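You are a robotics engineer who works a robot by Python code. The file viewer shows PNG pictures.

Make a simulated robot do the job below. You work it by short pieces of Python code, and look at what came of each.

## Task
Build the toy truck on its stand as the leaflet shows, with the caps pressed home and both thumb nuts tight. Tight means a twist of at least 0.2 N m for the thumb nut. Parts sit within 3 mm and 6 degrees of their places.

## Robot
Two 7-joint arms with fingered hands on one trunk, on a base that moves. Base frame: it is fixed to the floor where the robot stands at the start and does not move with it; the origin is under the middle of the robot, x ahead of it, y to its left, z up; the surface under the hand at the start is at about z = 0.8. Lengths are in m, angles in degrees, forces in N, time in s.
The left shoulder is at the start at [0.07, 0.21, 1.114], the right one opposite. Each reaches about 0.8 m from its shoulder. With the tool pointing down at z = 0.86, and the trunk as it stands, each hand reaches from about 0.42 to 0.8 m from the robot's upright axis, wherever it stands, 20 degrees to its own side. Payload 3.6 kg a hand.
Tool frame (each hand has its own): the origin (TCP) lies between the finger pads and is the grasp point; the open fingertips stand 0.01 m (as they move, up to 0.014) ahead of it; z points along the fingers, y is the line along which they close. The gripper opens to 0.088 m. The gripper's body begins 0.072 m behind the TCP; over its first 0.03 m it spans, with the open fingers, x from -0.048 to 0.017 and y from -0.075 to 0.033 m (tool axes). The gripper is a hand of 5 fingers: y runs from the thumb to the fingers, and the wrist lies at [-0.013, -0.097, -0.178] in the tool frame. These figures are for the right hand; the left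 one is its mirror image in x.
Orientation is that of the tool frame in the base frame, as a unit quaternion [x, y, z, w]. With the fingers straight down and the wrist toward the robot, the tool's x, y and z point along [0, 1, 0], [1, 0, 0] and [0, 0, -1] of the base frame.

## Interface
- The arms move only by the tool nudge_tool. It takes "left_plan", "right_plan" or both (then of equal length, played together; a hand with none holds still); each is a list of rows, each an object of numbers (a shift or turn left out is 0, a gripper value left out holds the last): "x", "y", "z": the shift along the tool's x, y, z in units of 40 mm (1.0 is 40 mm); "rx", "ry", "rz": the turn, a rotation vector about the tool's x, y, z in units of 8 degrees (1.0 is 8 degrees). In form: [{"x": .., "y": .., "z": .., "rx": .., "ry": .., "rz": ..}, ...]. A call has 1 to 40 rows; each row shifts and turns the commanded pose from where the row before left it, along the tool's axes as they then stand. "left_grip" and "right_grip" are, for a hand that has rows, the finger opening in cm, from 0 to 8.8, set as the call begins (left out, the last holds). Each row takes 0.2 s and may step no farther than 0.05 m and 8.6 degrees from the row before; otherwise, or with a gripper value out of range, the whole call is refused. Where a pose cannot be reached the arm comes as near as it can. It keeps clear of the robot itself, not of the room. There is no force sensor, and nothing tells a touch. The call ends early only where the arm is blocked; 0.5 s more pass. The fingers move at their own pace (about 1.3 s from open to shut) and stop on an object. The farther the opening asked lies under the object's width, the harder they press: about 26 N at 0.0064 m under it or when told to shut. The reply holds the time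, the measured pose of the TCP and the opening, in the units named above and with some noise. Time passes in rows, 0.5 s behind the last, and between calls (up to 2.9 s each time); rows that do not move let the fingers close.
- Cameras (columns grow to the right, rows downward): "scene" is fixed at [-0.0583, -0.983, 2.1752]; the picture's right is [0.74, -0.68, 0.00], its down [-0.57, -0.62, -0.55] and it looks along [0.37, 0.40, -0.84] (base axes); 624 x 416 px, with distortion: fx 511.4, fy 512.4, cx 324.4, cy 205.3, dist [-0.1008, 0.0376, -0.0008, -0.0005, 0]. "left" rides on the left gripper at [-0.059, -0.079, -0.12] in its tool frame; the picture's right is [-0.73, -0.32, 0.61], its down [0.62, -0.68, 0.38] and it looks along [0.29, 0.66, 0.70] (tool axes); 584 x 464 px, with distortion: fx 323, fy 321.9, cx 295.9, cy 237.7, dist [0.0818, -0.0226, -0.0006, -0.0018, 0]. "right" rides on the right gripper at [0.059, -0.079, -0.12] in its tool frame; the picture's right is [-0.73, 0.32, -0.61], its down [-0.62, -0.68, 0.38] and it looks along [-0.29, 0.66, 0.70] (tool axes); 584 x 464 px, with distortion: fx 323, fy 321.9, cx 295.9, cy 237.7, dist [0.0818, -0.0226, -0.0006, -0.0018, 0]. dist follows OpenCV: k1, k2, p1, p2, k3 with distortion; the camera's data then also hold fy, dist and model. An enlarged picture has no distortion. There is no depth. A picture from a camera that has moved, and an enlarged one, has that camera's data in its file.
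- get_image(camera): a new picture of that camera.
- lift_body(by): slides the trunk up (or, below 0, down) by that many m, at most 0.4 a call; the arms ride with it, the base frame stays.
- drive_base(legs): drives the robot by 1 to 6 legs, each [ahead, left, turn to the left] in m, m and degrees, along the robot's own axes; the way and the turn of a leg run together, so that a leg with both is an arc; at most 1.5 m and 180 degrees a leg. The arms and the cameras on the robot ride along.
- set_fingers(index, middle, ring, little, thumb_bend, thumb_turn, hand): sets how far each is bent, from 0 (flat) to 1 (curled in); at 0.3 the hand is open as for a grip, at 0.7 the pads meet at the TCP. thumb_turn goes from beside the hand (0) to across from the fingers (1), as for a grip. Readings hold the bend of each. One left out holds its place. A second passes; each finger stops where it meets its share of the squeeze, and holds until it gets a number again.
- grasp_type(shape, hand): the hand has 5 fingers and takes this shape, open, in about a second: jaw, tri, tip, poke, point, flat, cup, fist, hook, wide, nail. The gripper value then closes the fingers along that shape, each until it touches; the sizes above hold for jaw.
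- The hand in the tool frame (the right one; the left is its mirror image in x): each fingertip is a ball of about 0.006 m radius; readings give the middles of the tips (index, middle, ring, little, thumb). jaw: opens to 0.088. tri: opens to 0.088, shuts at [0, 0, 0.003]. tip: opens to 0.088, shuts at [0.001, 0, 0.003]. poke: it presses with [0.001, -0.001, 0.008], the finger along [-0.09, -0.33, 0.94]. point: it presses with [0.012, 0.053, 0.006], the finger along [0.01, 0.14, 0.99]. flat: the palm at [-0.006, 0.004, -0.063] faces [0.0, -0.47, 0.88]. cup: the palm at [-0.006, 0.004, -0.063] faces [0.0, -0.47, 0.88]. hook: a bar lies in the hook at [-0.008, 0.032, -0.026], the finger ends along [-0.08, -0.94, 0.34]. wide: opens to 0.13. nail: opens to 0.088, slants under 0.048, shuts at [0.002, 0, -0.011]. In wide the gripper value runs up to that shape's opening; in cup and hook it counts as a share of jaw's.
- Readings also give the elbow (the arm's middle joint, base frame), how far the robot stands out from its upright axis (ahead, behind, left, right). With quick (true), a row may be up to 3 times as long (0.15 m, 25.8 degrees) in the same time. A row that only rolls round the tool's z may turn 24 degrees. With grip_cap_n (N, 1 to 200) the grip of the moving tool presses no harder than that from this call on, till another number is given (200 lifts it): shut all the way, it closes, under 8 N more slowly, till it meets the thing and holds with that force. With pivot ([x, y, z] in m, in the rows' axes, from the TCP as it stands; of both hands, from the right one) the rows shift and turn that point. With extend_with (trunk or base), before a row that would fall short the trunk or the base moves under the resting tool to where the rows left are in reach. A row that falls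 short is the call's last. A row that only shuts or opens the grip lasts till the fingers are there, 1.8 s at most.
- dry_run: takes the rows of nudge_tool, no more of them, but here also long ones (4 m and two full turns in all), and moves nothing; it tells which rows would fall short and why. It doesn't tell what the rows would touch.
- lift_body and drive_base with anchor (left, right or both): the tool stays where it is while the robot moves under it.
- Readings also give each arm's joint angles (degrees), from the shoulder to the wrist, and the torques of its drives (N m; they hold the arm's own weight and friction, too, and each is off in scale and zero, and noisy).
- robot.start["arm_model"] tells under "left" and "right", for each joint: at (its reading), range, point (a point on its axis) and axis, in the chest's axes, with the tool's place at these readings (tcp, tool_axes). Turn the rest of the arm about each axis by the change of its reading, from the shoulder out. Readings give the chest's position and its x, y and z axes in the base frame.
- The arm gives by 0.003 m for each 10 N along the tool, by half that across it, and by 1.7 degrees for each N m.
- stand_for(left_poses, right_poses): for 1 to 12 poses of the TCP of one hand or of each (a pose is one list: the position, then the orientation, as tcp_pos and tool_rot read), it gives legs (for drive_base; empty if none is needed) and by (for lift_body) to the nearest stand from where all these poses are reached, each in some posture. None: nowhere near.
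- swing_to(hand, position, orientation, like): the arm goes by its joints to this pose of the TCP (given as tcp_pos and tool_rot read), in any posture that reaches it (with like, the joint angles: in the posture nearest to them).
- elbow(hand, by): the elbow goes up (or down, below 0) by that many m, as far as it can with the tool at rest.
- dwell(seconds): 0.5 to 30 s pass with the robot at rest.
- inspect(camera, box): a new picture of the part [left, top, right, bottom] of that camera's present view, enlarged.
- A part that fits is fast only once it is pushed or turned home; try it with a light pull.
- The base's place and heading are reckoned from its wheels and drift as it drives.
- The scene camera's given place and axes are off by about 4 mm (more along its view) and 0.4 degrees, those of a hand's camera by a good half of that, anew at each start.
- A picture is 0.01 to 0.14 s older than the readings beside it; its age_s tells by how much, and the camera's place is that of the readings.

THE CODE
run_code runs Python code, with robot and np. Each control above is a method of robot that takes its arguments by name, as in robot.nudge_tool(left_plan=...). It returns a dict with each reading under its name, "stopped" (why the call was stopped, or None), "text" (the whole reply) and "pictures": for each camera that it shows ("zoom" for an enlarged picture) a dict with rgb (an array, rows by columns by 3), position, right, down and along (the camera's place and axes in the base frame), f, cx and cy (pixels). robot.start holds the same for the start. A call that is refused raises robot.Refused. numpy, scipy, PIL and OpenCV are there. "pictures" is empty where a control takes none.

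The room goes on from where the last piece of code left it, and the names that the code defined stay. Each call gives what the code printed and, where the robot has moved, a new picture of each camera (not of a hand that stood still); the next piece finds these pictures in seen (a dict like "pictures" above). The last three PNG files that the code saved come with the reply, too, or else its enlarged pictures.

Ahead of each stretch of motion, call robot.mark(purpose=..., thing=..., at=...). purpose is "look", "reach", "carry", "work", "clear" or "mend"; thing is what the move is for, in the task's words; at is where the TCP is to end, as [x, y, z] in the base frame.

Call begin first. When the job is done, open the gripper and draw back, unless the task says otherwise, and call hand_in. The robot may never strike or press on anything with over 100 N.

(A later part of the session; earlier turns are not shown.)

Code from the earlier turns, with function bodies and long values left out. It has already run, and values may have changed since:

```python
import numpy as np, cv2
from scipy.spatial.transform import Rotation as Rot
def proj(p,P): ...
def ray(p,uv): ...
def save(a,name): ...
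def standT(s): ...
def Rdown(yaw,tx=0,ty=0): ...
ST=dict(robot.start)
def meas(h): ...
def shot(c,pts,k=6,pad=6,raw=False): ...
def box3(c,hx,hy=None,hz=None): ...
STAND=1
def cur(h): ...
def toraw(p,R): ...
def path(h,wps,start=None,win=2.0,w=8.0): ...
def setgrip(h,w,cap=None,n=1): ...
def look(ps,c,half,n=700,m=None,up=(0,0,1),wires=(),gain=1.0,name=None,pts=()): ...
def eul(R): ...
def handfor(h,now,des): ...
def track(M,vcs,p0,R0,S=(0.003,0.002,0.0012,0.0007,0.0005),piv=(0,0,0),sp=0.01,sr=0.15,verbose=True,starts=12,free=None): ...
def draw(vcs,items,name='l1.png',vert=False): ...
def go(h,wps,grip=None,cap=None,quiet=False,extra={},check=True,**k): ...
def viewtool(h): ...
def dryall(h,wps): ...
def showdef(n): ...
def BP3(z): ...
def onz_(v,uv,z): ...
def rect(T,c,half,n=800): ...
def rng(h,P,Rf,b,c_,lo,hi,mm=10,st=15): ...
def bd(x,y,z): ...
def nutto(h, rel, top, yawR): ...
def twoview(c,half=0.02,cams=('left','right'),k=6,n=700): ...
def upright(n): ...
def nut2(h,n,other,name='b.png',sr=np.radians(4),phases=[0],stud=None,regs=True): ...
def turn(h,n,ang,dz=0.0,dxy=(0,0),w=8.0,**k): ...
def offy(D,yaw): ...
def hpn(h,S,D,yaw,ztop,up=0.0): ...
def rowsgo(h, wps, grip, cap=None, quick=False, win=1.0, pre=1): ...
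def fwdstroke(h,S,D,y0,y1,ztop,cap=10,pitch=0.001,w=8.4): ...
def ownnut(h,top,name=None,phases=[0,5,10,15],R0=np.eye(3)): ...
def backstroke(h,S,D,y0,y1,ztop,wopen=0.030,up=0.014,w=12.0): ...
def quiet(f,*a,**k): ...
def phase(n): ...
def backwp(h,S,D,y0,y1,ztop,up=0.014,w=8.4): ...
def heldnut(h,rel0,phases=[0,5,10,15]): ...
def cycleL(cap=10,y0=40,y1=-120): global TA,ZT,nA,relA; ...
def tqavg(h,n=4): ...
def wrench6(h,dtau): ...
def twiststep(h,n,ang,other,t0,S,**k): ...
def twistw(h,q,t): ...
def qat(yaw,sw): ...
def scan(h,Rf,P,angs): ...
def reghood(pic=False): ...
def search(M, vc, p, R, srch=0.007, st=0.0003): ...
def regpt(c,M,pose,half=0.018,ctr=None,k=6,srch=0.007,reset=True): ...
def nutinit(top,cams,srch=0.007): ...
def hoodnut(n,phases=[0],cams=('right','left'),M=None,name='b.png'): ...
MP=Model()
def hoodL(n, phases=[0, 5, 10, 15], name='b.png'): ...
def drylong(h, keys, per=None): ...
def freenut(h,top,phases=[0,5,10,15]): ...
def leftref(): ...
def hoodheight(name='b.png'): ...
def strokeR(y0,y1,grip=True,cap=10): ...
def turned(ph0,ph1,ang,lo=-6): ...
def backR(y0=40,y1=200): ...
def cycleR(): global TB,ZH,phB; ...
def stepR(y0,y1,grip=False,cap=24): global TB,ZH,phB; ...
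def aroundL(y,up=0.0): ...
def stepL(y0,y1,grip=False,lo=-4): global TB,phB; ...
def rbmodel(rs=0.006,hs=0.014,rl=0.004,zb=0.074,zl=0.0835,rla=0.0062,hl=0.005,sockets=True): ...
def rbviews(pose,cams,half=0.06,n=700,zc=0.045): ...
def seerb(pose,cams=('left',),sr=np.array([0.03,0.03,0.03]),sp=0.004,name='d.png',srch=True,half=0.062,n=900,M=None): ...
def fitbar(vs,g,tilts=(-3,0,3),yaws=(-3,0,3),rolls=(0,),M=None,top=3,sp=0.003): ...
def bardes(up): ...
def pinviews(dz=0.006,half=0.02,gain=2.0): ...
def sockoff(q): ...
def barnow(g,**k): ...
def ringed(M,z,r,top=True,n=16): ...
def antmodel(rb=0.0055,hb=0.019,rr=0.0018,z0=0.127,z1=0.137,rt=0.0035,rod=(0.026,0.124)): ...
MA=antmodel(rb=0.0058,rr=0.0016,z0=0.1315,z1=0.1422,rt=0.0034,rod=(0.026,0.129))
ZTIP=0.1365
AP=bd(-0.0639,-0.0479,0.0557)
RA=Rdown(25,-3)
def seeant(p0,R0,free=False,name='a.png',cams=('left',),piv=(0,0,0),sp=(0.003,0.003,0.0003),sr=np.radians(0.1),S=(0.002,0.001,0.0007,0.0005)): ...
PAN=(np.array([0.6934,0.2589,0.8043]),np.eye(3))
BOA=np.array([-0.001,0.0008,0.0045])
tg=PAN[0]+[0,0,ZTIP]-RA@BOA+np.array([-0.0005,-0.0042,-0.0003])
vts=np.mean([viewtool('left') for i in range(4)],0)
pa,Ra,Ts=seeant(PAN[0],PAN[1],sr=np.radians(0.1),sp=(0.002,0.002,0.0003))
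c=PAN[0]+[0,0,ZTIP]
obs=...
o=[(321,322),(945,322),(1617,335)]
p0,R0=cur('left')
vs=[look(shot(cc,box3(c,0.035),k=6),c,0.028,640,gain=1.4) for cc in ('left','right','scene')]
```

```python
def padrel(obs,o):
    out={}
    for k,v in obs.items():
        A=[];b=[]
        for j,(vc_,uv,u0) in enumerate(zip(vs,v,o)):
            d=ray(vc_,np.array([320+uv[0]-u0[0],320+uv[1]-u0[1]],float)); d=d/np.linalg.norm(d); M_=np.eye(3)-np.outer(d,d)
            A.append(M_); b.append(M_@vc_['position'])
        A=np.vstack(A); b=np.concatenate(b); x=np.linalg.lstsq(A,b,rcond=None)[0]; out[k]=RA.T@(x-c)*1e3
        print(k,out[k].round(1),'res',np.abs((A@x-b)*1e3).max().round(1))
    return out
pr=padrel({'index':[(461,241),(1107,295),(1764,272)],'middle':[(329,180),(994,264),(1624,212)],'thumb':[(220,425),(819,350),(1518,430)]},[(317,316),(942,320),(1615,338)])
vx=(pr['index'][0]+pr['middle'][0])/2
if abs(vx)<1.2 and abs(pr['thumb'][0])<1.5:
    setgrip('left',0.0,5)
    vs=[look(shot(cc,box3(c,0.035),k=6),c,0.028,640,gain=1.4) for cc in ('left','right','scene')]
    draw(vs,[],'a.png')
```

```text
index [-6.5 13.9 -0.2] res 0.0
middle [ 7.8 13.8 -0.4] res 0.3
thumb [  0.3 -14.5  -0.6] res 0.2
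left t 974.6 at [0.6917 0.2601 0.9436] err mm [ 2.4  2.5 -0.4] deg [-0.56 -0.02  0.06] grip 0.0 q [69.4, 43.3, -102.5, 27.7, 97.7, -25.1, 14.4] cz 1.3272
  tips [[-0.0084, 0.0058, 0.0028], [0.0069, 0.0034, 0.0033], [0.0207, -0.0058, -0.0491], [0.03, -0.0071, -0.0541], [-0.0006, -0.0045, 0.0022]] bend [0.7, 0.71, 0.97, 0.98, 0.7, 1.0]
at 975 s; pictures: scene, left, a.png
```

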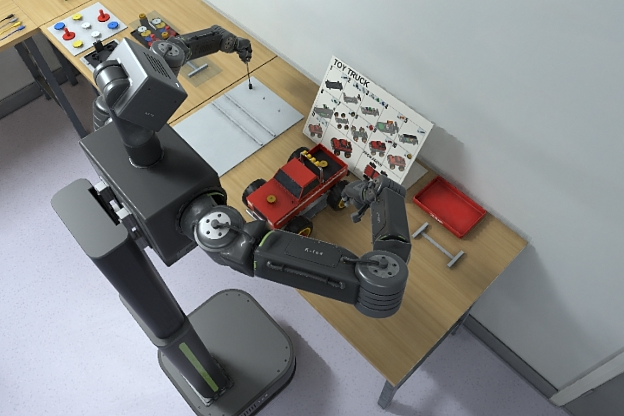

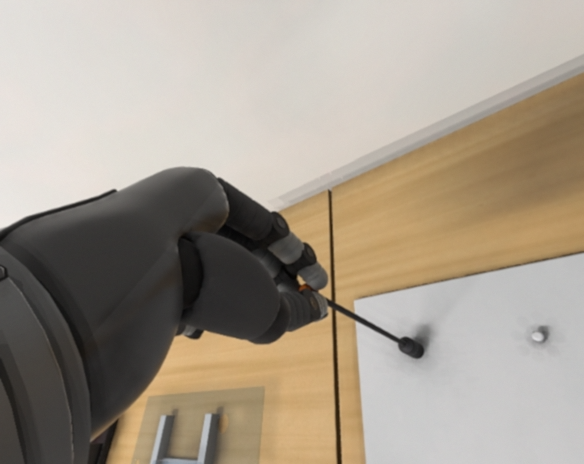

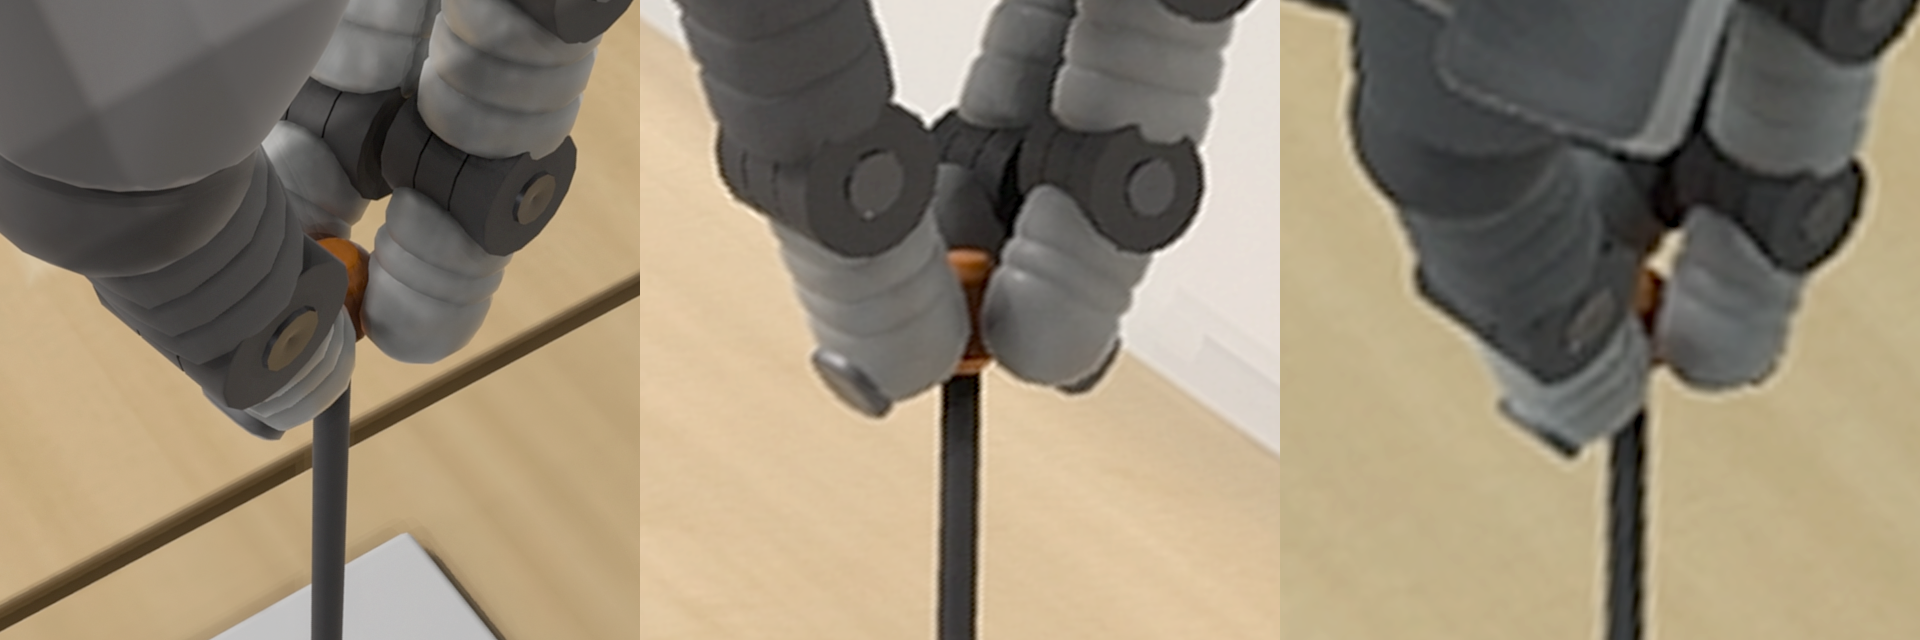

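```python
pa0,Ra0,Ts=seeant(PAN[0],PAN[1],sr=np.radians(2),sp=(0.0007,0.0007,0.0003)); print(pa0,'tip',pa0+Ra0@[0,0,ZTIP])
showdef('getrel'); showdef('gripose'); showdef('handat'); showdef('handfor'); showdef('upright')
p0,R0=cur('left'); vt0=np.mean([viewtool('left') for i in range(4)],0)
print('tip in tool',R0.T@(pa0+Ra0@[0,0,ZTIP]-vt0))
robot.mark(purpose='carry',thing='antenna',at=[float(v) for v in toraw(AP+[0,0,ZTIP-0.005],RA)[0]])
d=R0@[0,-0.0012,0]
go('left',[(p0+d+[0,0,0.004],R0,0.003),(p0+d+[0,0,0.03],R0,0.007)],win=1)
vt1=np.mean([viewtool('left') for i in range(4)],0)
pa,Ra,Ts=seeant(pa0+vt1-vt0,Ra0,free=True,piv=(0,0,ZTIP),sr=np.radians(4),sp=(0.0007,0.0007,0.002),cams=('left',),S=(0.004,0.002,0.001,0.0007,0.0005)); print(pa,'tip',pa+Ra@[0,0,ZTIP],'axis',Ra[:,2])
vc=look(Ts[0],pa+[0,0,0.06],0.1,900,gain=1.2); cc=pa+[0,0,0.06]; vr=look(shot('right',box3(cc,0.11),k=6),cc,0.1,900,gain=1.3)
draw([vc,vr],[(MA,pa,Ra)],'a.png'); print(ST['left_fingertips'],ST['left_bend'])
```

```text
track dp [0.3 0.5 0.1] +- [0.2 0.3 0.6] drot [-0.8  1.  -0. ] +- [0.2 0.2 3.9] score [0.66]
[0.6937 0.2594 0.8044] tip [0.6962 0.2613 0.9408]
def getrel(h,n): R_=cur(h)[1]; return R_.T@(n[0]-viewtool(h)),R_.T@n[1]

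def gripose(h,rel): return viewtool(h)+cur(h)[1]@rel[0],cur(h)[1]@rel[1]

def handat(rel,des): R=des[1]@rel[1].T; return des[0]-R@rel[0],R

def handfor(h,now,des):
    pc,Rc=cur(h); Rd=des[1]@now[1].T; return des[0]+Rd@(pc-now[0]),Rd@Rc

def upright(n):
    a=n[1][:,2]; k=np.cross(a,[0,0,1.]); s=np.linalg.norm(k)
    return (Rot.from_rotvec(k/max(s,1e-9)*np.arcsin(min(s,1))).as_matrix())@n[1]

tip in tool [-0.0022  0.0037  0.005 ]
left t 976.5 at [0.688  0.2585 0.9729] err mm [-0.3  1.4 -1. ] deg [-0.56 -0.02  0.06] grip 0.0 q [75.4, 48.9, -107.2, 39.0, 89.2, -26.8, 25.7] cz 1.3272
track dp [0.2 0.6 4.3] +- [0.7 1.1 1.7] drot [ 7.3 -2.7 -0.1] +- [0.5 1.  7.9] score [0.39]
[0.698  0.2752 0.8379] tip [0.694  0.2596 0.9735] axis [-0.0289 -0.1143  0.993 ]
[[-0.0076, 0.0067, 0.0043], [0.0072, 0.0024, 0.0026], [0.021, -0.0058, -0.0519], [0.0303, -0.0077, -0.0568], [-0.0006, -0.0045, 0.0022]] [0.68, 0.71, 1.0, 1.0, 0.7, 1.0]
at 976 s; pictures: scene, left, a.png
```

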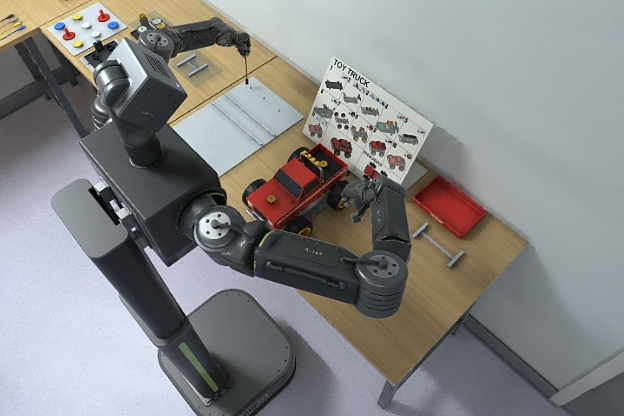

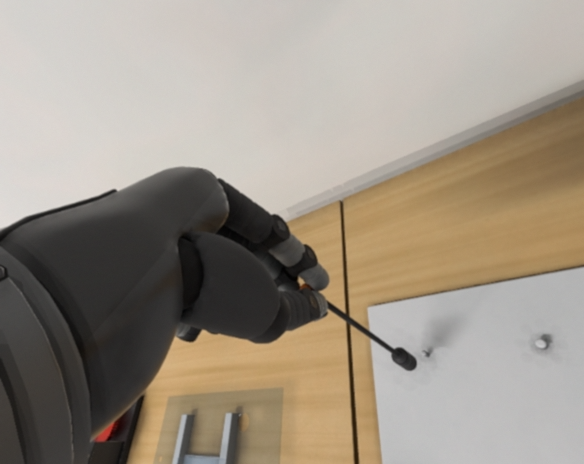

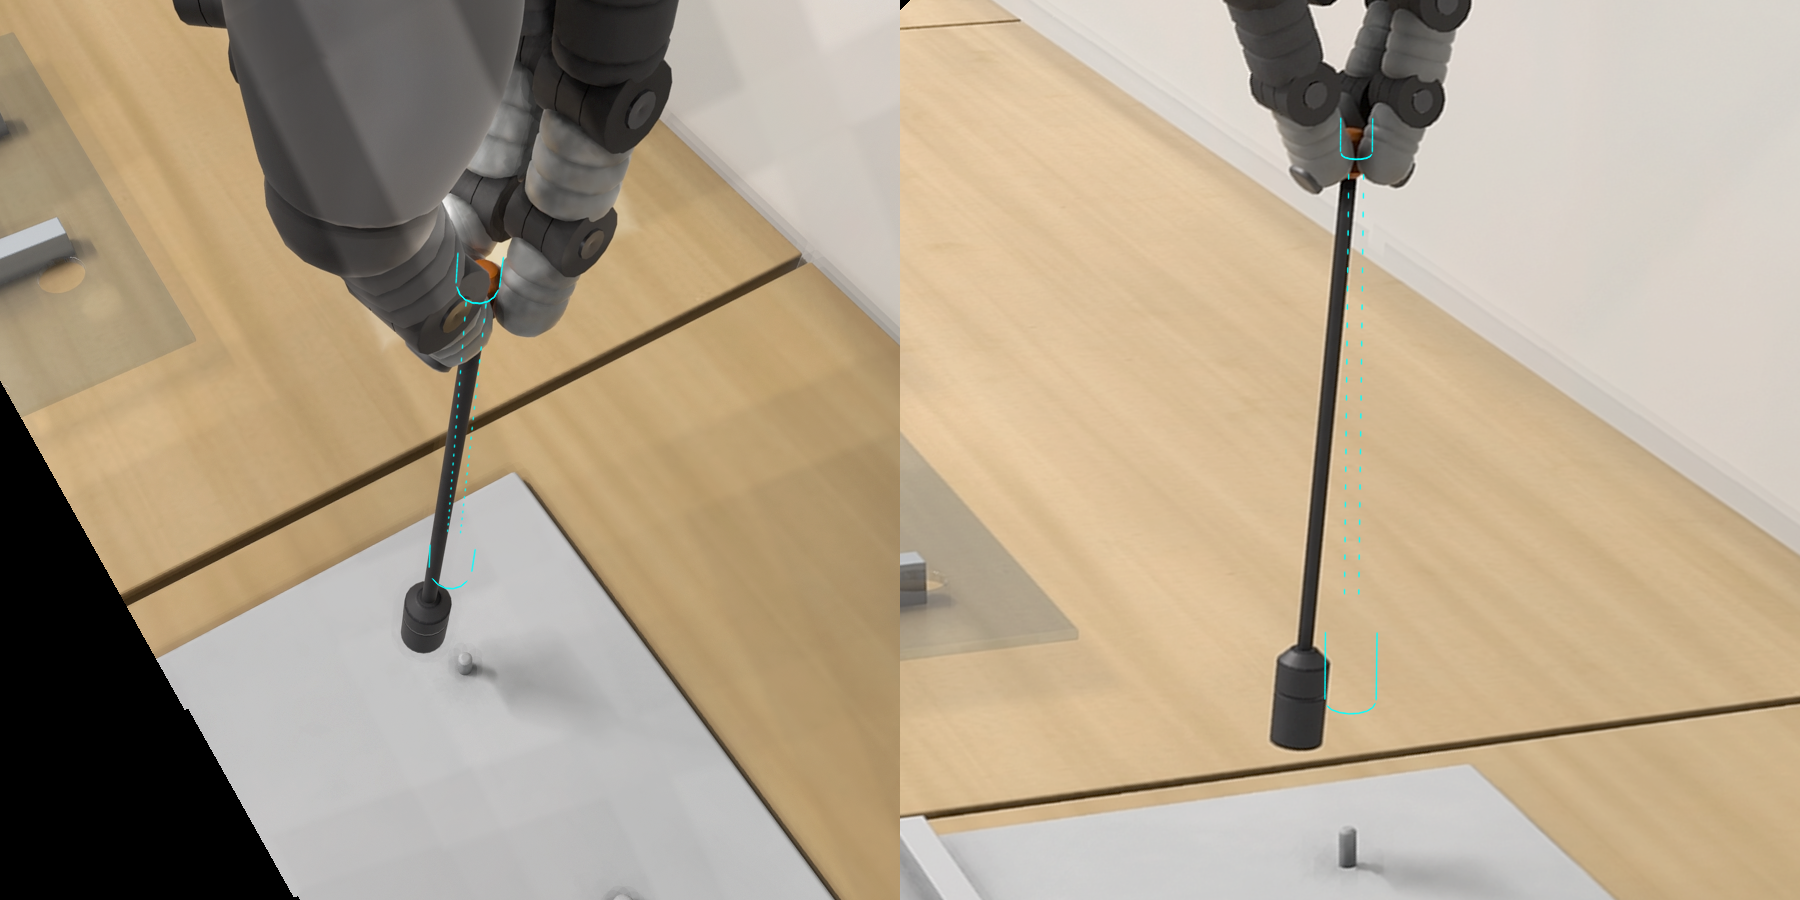

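```python
def scoremap(M,vc):
    mpp=0.15/vc['f']
    g=cv2.GaussianBlur(np.log(vc['rgb'].astype(np.float32)+25),(0,0),1.2)
    return cv2.Sobel(g,cv2.CV_32F,1,0)/8,cv2.Sobel(g,cv2.CV_32F,0,1)/8
def mscore(M,vc,G,p,R):
    P,T=M.samples(R.T@(vc['position']-p)); Pw=P@R.T+p; uv=proj(vc,Pw); t=proj(vc,Pw+T@R.T*1e-4)-uv; t/=np.linalg.norm(t,axis=1,keepdims=True); n=np.c_[-t[:,1],t[:,0]]
    Q=uv.astype(np.float32)[None]; k=0.0003/(np.linalg.norm(p-vc['position'])/vc['f'])
    ax=cv2.remap(G[0],Q[...,0],Q[...,1],cv2.INTER_LINEAR)[0]*k; ay=cv2.remap(G[1],Q[...,0],Q[...,1],cv2.INTER_LINEAR)[0]*k
    gn=np.linalg.norm(ax*n[:,:1]+ay*n[:,1:],axis=-1); gt=np.linalg.norm(ax*t[:,:1]+ay*t[:,1:],axis=-1)
    e=np.maximum(gn-1.5*gt,0); w=np.where(P[:,2]<0.03,3.0,np.where(P[:,2]>0.125,0.0,1.0))
    return (w*e/(e+0.08)).sum()/w.sum()
def axR(a):
    a=np.asarray(a,float); a=a/np.linalg.norm(a); k=np.cross([0,0,1.],a); s=np.linalg.norm(k)
    return Rot.from_rotvec(k/max(s,1e-12)*np.arcsin(min(s,1))).as_matrix()
def antsearch(vc,tip,a0=(0,0,1.),rng=0.025,st=0.001):
    G=scoremap(MA,vc); best=(-1,); a0=np.array(a0,float)/a0[2]
    for dx in np.arange(-rng,rng+1e-9,st):
        for dy in np.arange(-rng,rng+1e-9,st):
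            R=axR(a0-np.array([dx,dy,0])/ZTIP); p=tip-R@[0,0,ZTIP]; s=mscore(MA,vc,G,p,R)
            if s>best[0]: best=(s,p,R)
    return best
TIPT=np.array([-0.0022,0.0037,0.005])
tip=vt1+R0@TIPT
vcl=look(Ts[0],tip-[0,0,0.07],0.1,1200,gain=1.2)
s,pa,Ra=antsearch(vcl,tip); print(s,pa,Ra[:,2])
pa,Ra=track(MA,[vcl],pa,Ra,piv=(0,0,ZTIP),sp=0.0008,sr=np.radians(2),starts=1,S=(0.001,0.0007,0.0005)); print(pa,'tip',pa+Ra@[0,0,ZTIP],'axis',Ra[:,2],'in tool',R0.T@Ra[:,2])
draw([vc,vr],[(MA,pa,Ra)],'a.png')
```

```text
0.7693341132635013 [0.6829 0.264  0.8331] [ 0.0803 -0.0365  0.9961]
track dp [0.2 0.1 0.1] +- [0.8 1.1 1.4] drot [ 0.1 -0.  -0. ] +- [0.6 0.4 4. ] score [0.7]
[0.6832 0.2643 0.8333] tip [0.694  0.2591 0.9692] axis [ 0.0795 -0.0381  0.9961] in tool [-0.0681  0.108  -0.9918]
at 976 s; pictures: a.png
```

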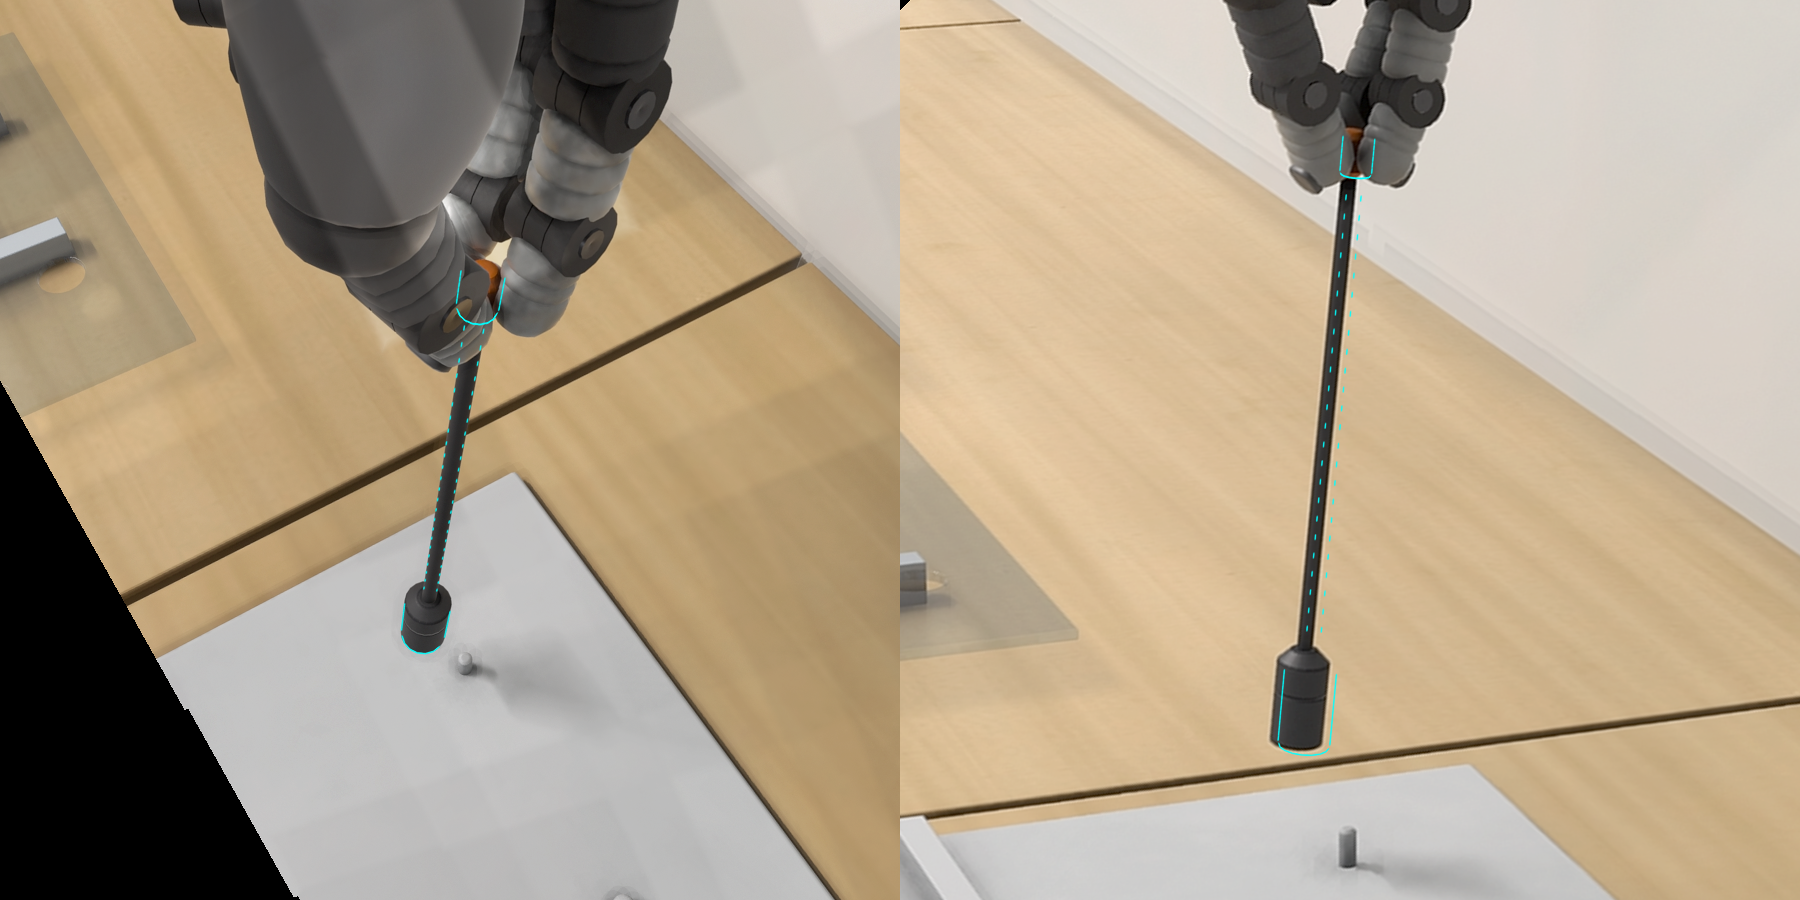

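```python
AXT=R0.T@Ra[:,2]; TIPT=R0.T@(pa+Ra@[0,0,ZTIP]-vt1); print(AXT,TIPT)
def antR(yaw):
    R=Rdown(yaw); a=R@AXT; return axR(a).T@R
def antpose(base,yaw):
    R=antR(yaw); return np.asarray(base)+[0,0,ZTIP]-R@TIPT,R
for yaw in (-10,-25,-40,-55,-70):
    pe,Re=antpose(AP+[0,0,0.012],yaw)
    wps=[(np.array([0.63,0.17,1.07]),antR(20),0.03),(np.array([0.45,-0.14,1.135]),antR(0.25*20+0.75*yaw),0.035),(pe+[-0.002,0.02,0.02],Re,0.025),(pe,Re,0.012),(pe-[0,0,0.03],Re,0.02)]
    print(yaw,end=' '); dryall('left',wps)
```

```text
[-0.0681  0.108  -0.9918] [-0.0022  0.0039  0.0049]
-10 28 rows: left hand would fall short: row 16, 17 (row 16: joint 4 at its end (1 is at the shoulder); short by 0.024 m and 1.0 degrees; another posture of the arm reaches the last pose; with extend_with the robot looks for a place from which the rows are in reach) | left fingertips at the last pose, as now bent (base frame): [[0.426, -0.319, 1.068], [0.425, -0.304, 1.067], [0.415, -0.283, 1.12], [0.415, -0.274
-25 28 rows: left hand would fall short: row 16, 17 (row 16: joint 4 at its end (1 is at the shoulder); short by 0.011 m and 1.0 degrees; another posture of the arm reaches the last pose; with extend_with the robot looks for a place from which the rows are in reach) | left fingertips at the last pose, as now bent (base frame): [[0.425, -0.319, 1.068], [0.428, -0.304, 1.067], [0.423, -0.282, 1.12], [0.426, -0.272
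-40 28 rows: left hand would fall short: row 17 (row 17: joint 4 at its end (1 is at the shoulder); short by 0.008 m and 1.0 degrees; another posture of the arm reaches the last pose; with extend_with the robot looks for a place from which the rows are in reach) | left fingertips at the last pose, as now bent (base frame): [[0.424, -0.319, 1.067], [0.43, -0.305, 1.067], [0.431, -0.282, 1.119], [0.436, -0.274, 1.
-55 28 rows: every row is in reach | left fingertips at the last pose, as now bent (base frame): [[0.422, -0.318, 1.068], [0.432, -0.306, 1.067], [0.439, -0.285, 1.12], [0.446, -0.278, 1.124], [0.422, -0.304, 1.068]]
-70 28 rows: every row is in reach | left fingertips at the last pose, as now bent (base frame): [[0.42, -0.317, 1.068], [0.433, -0.308, 1.067], [0.445, -0.289, 1.12], [0.454, -0.284, 1.124], [0.424, -0.304, 1.068]]
at 976 s; pictures: scene
```

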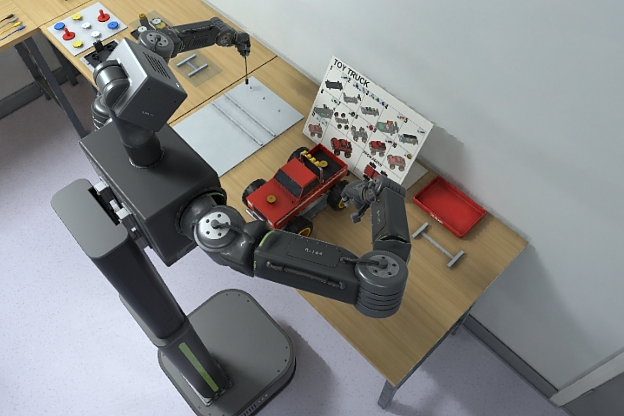

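```python
YAW=-55
pe,Re=antpose(AP+[0,0,0.012],YAW); print(pe,eul(Re))
wps=[(np.array([0.64,0.17,1.07]),antR(15),0.028),(np.array([0.475,-0.14,1.14]),antR(-42),0.033),(pe+[0.0,0.022,0.026],Re,0.024),(pe,Re,0.009)]
# clearance of the antenna's base along the way
Rs,ts=standT(STAND)
for p_,R_ in path('left',wps):
    p_=Rs@p_+ts; R_=Rs@R_; b=p_+R_@(TIPT-AXT*ZTIP)
    if b[1]<-0.1: print(b.round(3),end=' ')
print()
go('left',wps)
print(ST['left_fingertips'],ST['left_bend'])
```

```text
[ 0.4194 -0.3103  1.0981] [173.78   3.91  34.79]
[ 0.496 -0.109  0.991] [ 0.482 -0.137  0.996] [ 0.471 -0.161  0.997] [ 0.462 -0.182  0.995] [ 0.454 -0.204  0.993] [ 0.446 -0.226  0.991] [ 0.438 -0.247  0.988] [ 0.429 -0.269  0.986] [ 0.423 -0.287  0.983] [ 0.42  -0.298  0.978] [ 0.42  -0.304  0.971] [ 0.42  -0.31   0.964] [ 0.42  -0.314  0.959] [ 0.42  -0.315  0.957] 
left t 983.4 at [ 0.4211 -0.3067  1.1002] err mm [1.7 3.6 2.1] deg [-0.11 -0.11 -0.02] grip 0.0 q [89.4, 36.4, -104.4, 133.0, 44.6, -48.4, 60.0] cz 1.3338
[[-0.0076, 0.0067, 0.0043], [0.0063, 0.0029, 0.0018], [0.021, -0.0058, -0.0519], [0.0303, -0.0077, -0.0568], [-0.0001, -0.0042, 0.0017]] [0.68, 0.71, 1.0, 1.0, 0.7, 1.0]
at 983 s; pictures: scene, left
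```

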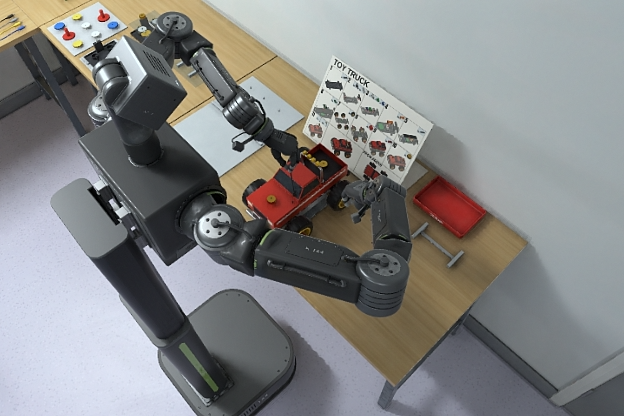

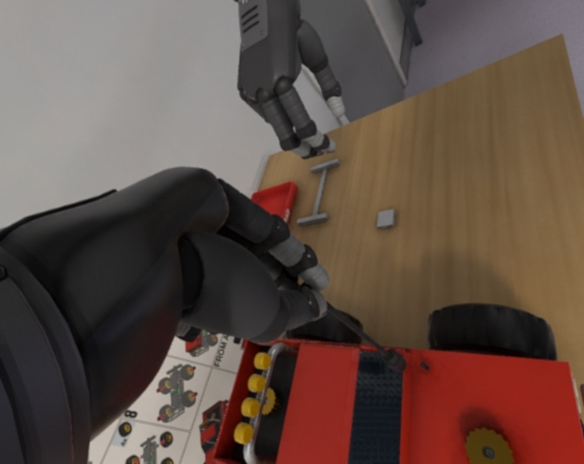

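```python
def pinviews(cams=('left','right','scene'),half=0.024,dz=0.008,n=640):
    cc=AP+[0,0,dz]
    return [look(shot(h,box3(cc,half*1.2),k=6),cc,half,n,gain=1.5) for h in cams]
pv=pinviews(half=0.03,dz=0.012)
draw(pv,[(MP,AP,np.eye(3))],'a.png')
print(MP.__dict__.keys() if hasattr(MP,'__dict__') else MP)
```

```text
dict_keys(['P', 'T', 'N1', 'N2', 'boxes', 'W', 'cyl'])
at 983 s; pictures: a.png
```

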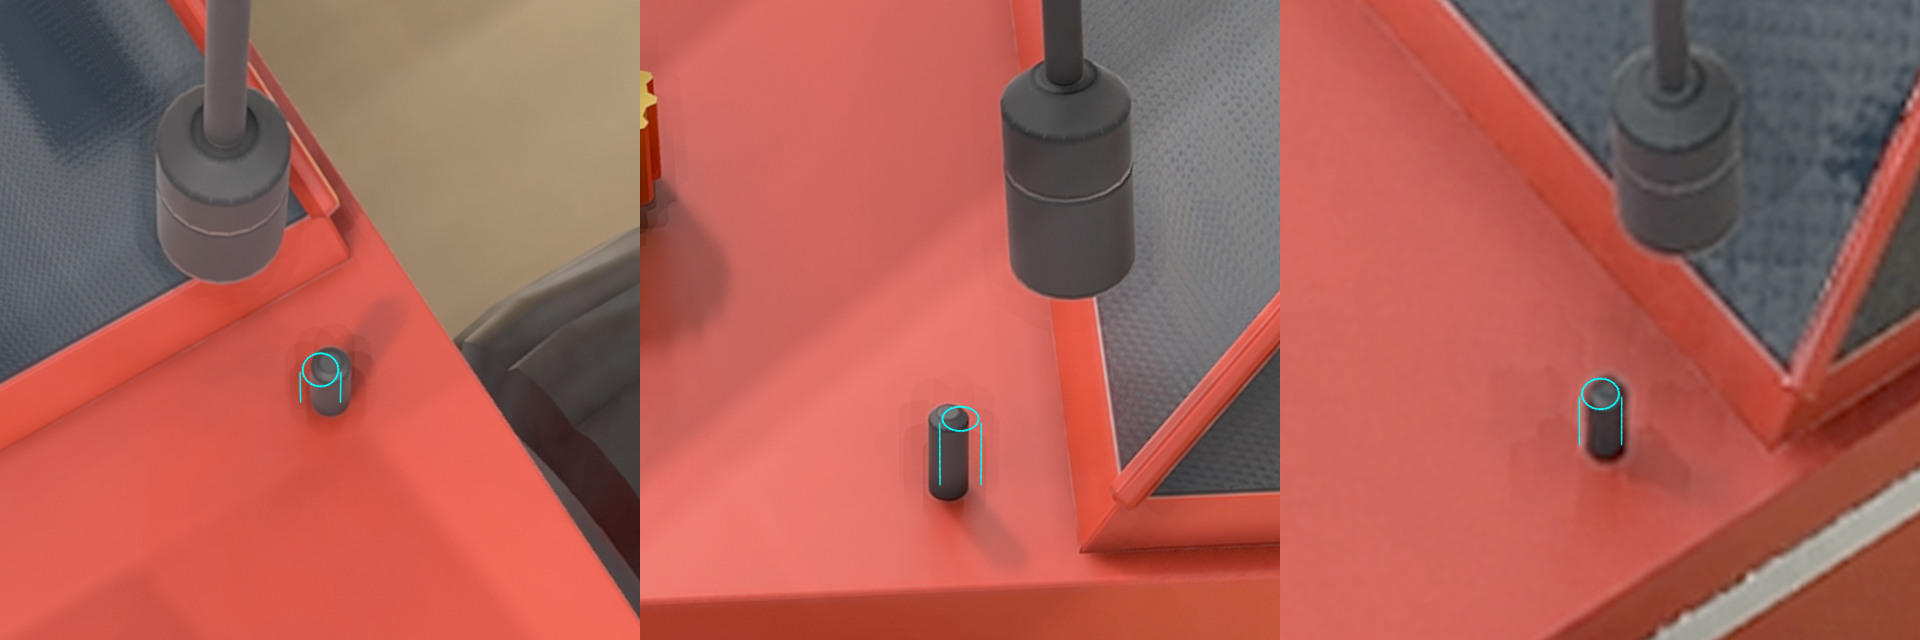

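```python
I3=np.eye(3)
def antmeas(base0,ax0,cams=('left','right','scene'),rng=0.015,regs=True,name='a.png',half=0.024):
    if regs:
        for h in cams: regpt(h,MP,(AP,I3),half=0.012,ctr=AP-[0,0,0.003],srch=0.003)
    tip=np.mean([viewtool('left') for i in range(3)],0)+cur('left')[1]@TIPT
    cb=(np.asarray(base0)+AP)/2+[0,0,0.005]
    Tb={h:shot(h,np.vstack([box3(cb,0.035),box3(tip,0.012)]),k=6 if h!='left' else 5) for h in cams}
    near=[look(Tb[h],cb,0.035,800,gain=1.5) for h in cams]
    if rng>0:
        Gs=[scoremap(MA,v) for v in near]; best=(-1,)
        for st,rg,c0 in ((0.001,rng,np.asarray(base0,float)),(0.0003,0.0012,None)):
            c0=best[1] if c0 is None else c0
            for dx in np.arange(-rg,rg+1e-9,st):
                for dy in np.arange(-rg,rg+1e-9,st):
                    b=c0+[dx,dy,0]; R=axR(tip-b); b=tip-R@[0,0,ZTIP]
                    s=np.mean([mscore(MA,v,G,b,R) for v,G in zip(near,Gs)])
                    if s>best[0]: best=(s,b,R)
        s,b,R=best; print('search %.2f'%s,b)
    else: b,R=np.asarray(base0,float),axR(ax0)
    wide=[look(Tb[h],(b+tip)/2,0.085,1300,gain=1.5) for h in cams if h!='scene']
    b,R=track(MA,near+wide,b,R,piv=(0,0,0),sp=0.002,sr=np.radians(1),starts=1,S=(0.0012,0.0007,0.0005,0.0004))
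    print('base-pin mm',((b-AP)*1e3).round(2),'axis deg',np.degrees(R[:2,2]).round(2),'tip-pred mm',((b+R@[0,0,ZTIP]-tip)*1e3).round(1),'axis in tool',(cur('left')[1].T@R[:,2]).round(4))
    sh=[look(Tb[h],(b+AP)/2+[0,0,0.004],half,640,gain=1.5) for h in cams]
    draw(sh,[(MA,b,R),(MP,AP,I3)],name)
    return b,R
ab,aR=antmeas(AP+[0.011,0.005,0.014],[0,0,1],rng=0.008,half=0.028)
```

```text
regpt left [ 0.11  1.09 -0.18] score 0.69
regpt right [ 1.13 -0.19 -0.15] score 0.71
regpt scene [-0.6   0.19 -0.13] score 0.67
search 0.39 [ 0.4323 -0.3107  0.9585]
track dp [-0.4  0.4  0.9] +- [0.1 0.1 0.2] drot [0.8 1.1 0.1] +- [0.2 0.1 2. ] score [0.37 0.35 0.2  0.56 0.65]
base-pin mm [11.95  5.15 14.05] axis deg [-3.12 -1.21] tip-pred mm [ 2.3 -1.4  1. ] axis in tool [-0.1247  0.0937 -0.9878]
at 983 s; pictures: a.png
```

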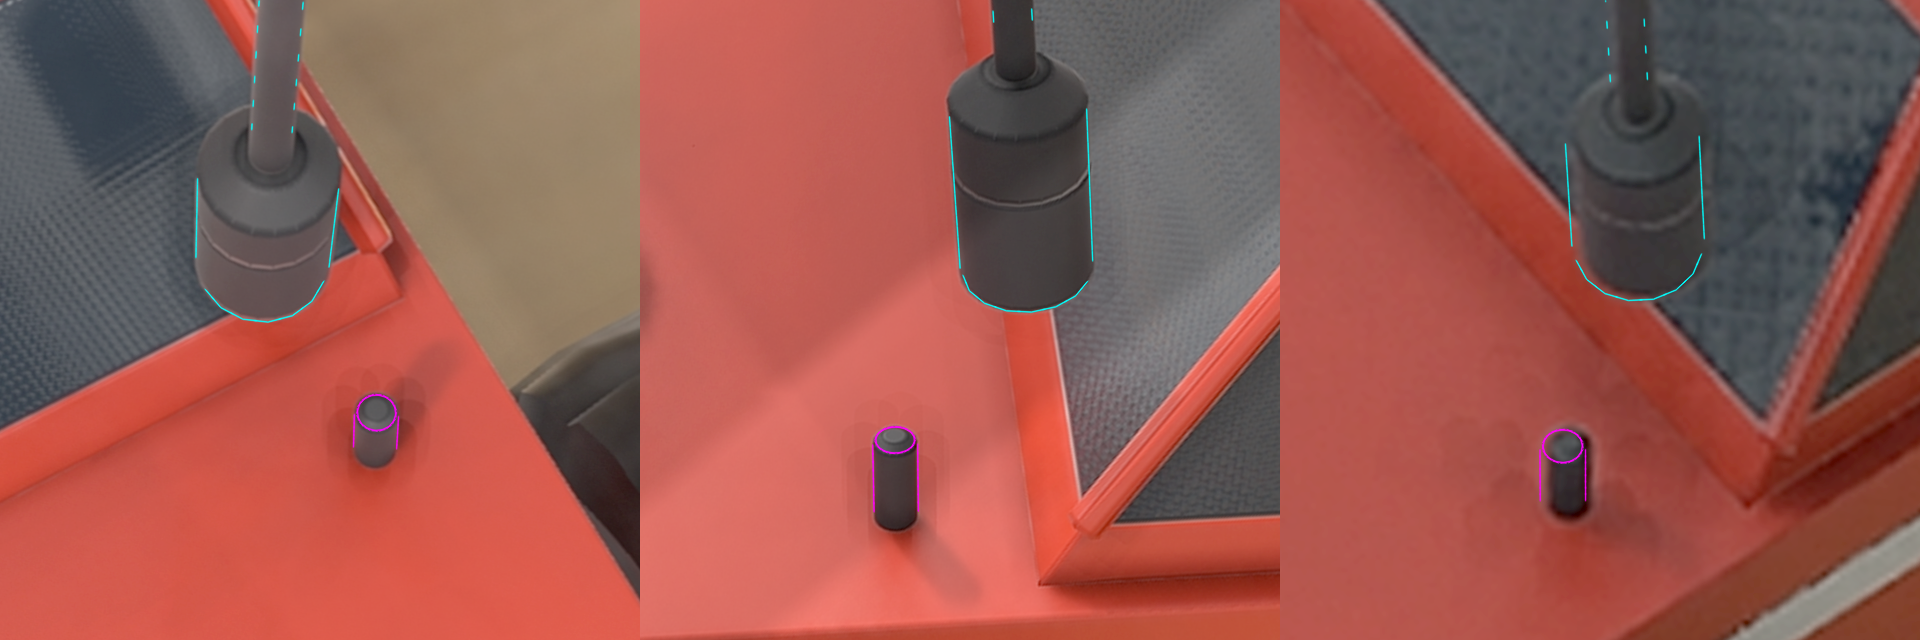

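```python
def antgo(b,R,dz,off=(0,0),v=0.004,upr=True,via=None):
    now=(b,R); Rd=upright(now) if upr else R
    p,Rh=handfor('left',now,(AP+[off[0],off[1],dz],Rd))
    wps=[(p,Rh,v,1.5)]
    if via is not None: wps=[(p+[0,0,via],Rh,v,1.5)]+wps
    go('left',wps,win=1); return AP+[off[0],off[1],dz],Rd
nb,nR=antgo(ab,aR,0.004,via=0.005)
print(ST['left_fingertips'],ST['left_bend'])
ab,aR=antmeas(nb,nR[:,2],rng=0.007)
```

```text
left t 984.8 at [ 0.4149 -0.3101  1.0908] err mm [-0.2  2.4  2.3] deg [-0.35  0.18  0.16] grip 0.0 q [87.9, 36.5, -104.7, 131.7, 46.5, -45.8, 59.5] cz 1.3338
[[-0.0076, 0.0067, 0.0043], [0.0063, 0.0029, 0.0018], [0.021, -0.0058, -0.0519], [0.0303, -0.0077, -0.0568], [-0.0001, -0.0042, 0.0017]] [0.68, 0.72, 1.0, 1.0, 0.7, 1.0]
regpt left [ 1.73 -0.24  0.66] score 0.23
regpt right [1.19 0.16 0.23] score 0.61
regpt scene [0.09 1.12 0.64] score 0.46
search 0.54 [ 0.4202 -0.317   0.9516]
track dp [-0.3  0.3 -0.1] +- [0.1 0.1 0.2] drot [0.6 0.8 0. ] +- [0.1 0.1 2. ] score [0.38 0.36 0.32 0.58 0.67]
base-pin mm [-0.01 -1.29  6.17] axis deg [-0.19  0.05] tip-pred mm [ 1.7 -1.1 -0.1] axis in tool [-0.1269  0.0912 -0.9877]
at 985 s; pictures: scene, left, a.png
```

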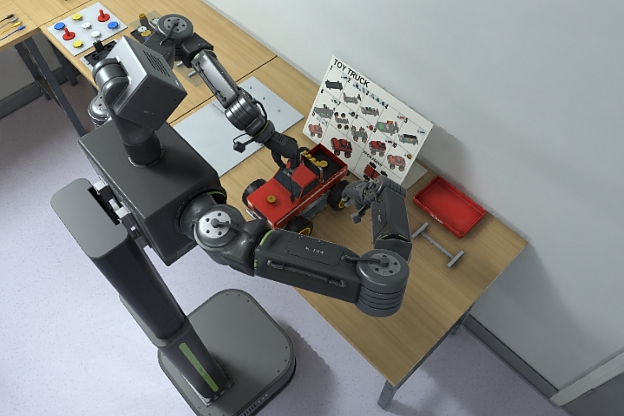

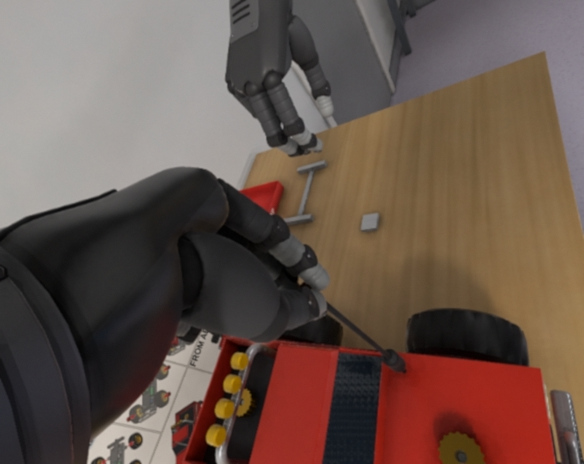

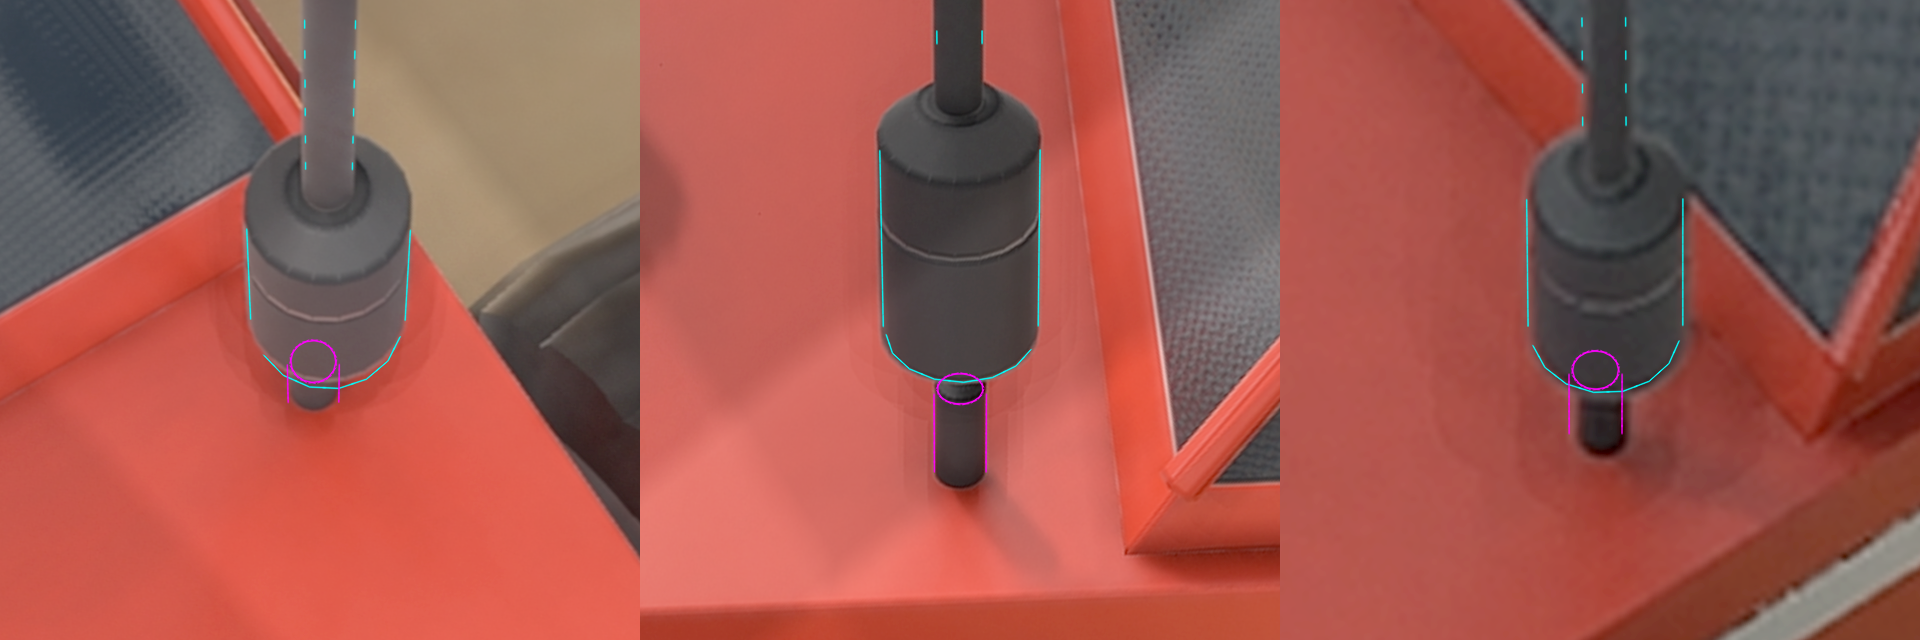

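```python
p0,R0=cur('left')
go('left',[(p0+[0,0.0011,-0.0045],R0,0.002)],win=1)
def pv3(half=0.014,dz=0.002):
    pv=pinviews(half=half,dz=dz)
    for v in pv:
        im=v['rgb'].copy()
        for x in range(0,640,40): cv2.line(im,(x,0),(x,8),(0,255,255),1); cv2.line(im,(x,631),(x,639),(0,255,255),1)
        v['im']=im; print('right',v['right'].round(2),end=' ')
    print(); save(np.hstack([v['im'] for v in pv]),'a.png'); return pv
pv=pv3()
```

```text
left t 985.9 at [ 0.4149 -0.3083  1.0864] err mm [-0.1  3.1  2.4] deg [-0.35  0.16 -0.09] grip 0.0 q [87.1, 36.8, -104.9, 131.6, 45.4, -45.7, 59.4] cz 1.3338
right [-0.52 -0.85  0.  ] right [ 1.   -0.04 -0.  ] right [ 0.81 -0.58  0.  ]
at 986 s; pictures: scene, left, a.png
```

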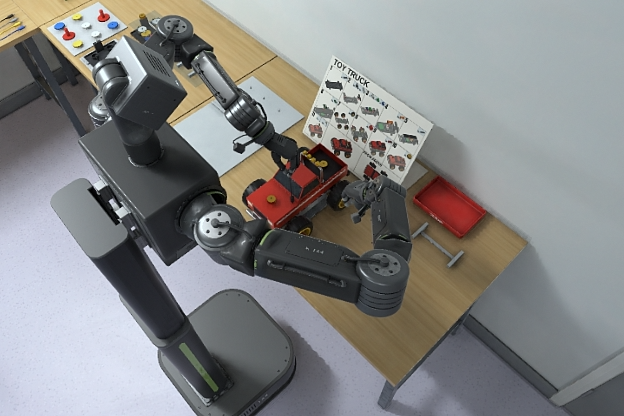

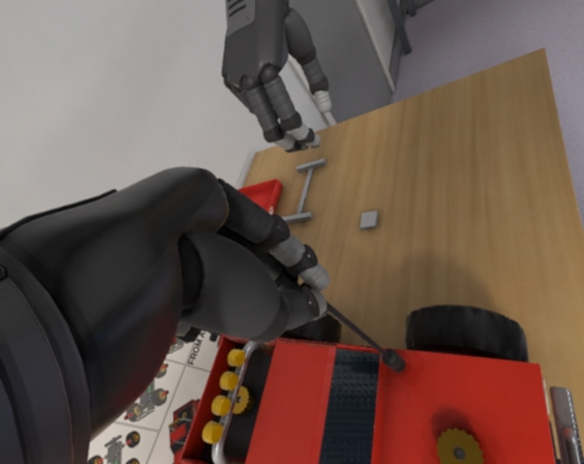

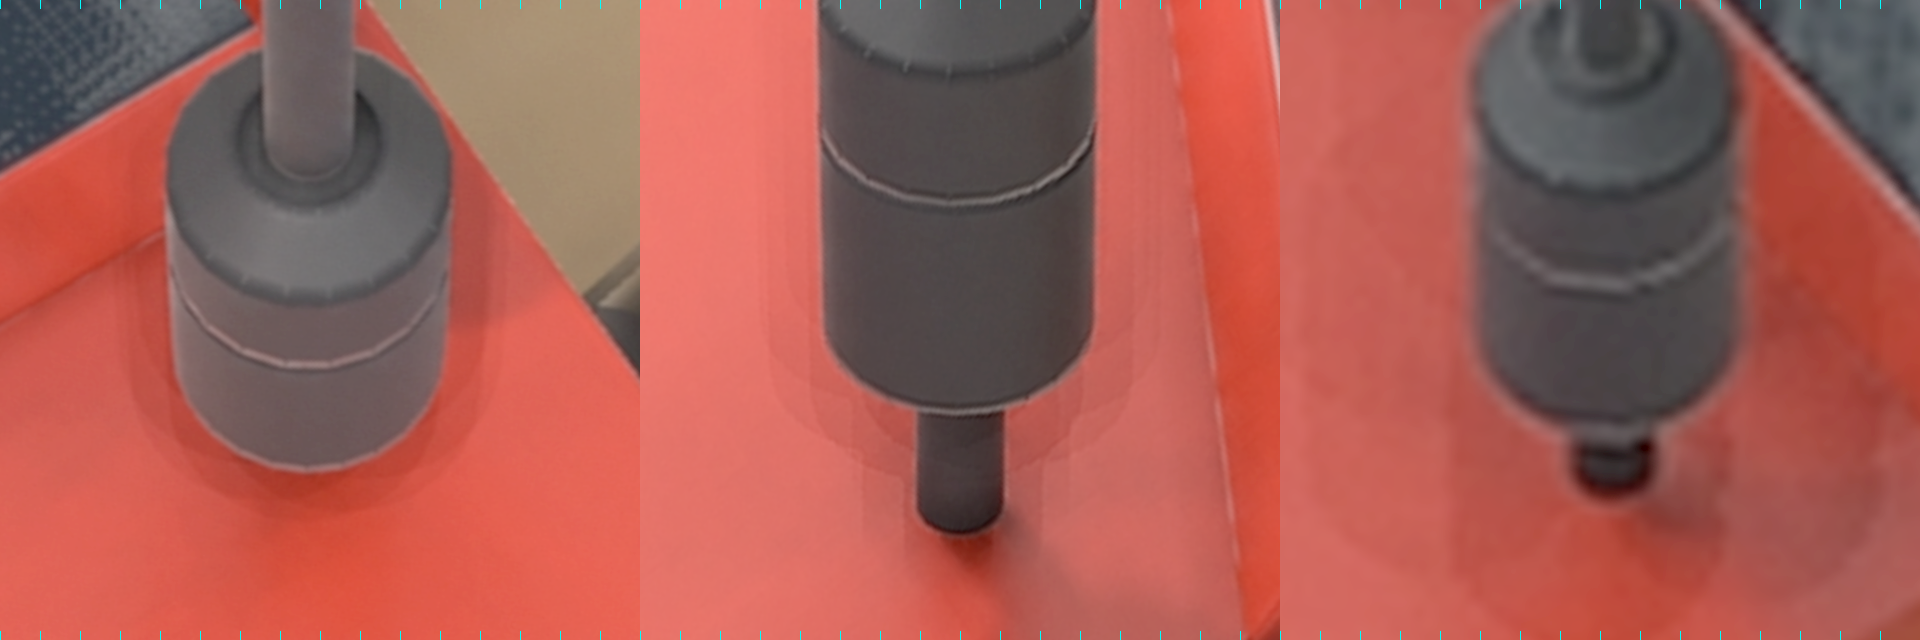

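```python
p0,R0=cur('left')
go('left',[(p0+[0,0,-0.005],R0,0.002)],win=1)
print(ST['left_fingertips'],ST['left_bend'])
pv=pv3(dz=-0.001)
tipc=viewtool('left')+R0@TIPT
vt=look(shot('right',box3(tipc,0.03),k=6),tipc,0.025,640,gain=1.4); vt2=look(shot('left',box3(tipc,0.03),k=6),tipc,0.025,640,gain=1.4); save(np.hstack([vt['rgb'],vt2['rgb']]),'b.png')
```

```text
left t 987.0 at [ 0.4162 -0.3081  1.0804] err mm [1.2 3.3 1.4] deg [-0.35  0.16 -0.09] grip 0.0 q [86.3, 36.8, -105.2, 131.2, 44.7, -45.4, 59.3] cz 1.3338
[[-0.0076, 0.0067, 0.0043], [0.0063, 0.0029, 0.0018], [0.021, -0.0058, -0.0519], [0.0303, -0.0077, -0.0568], [-0.0001, -0.0042, 0.0017]] [0.68, 0.72, 1.0, 1.0, 0.7, 1.0]
right [-0.52 -0.85 -0.  ] right [ 1.   -0.04  0.  ] right [ 0.81 -0.58  0.  ]
at 987 s; pictures: scene, left, a.png, b.png
```

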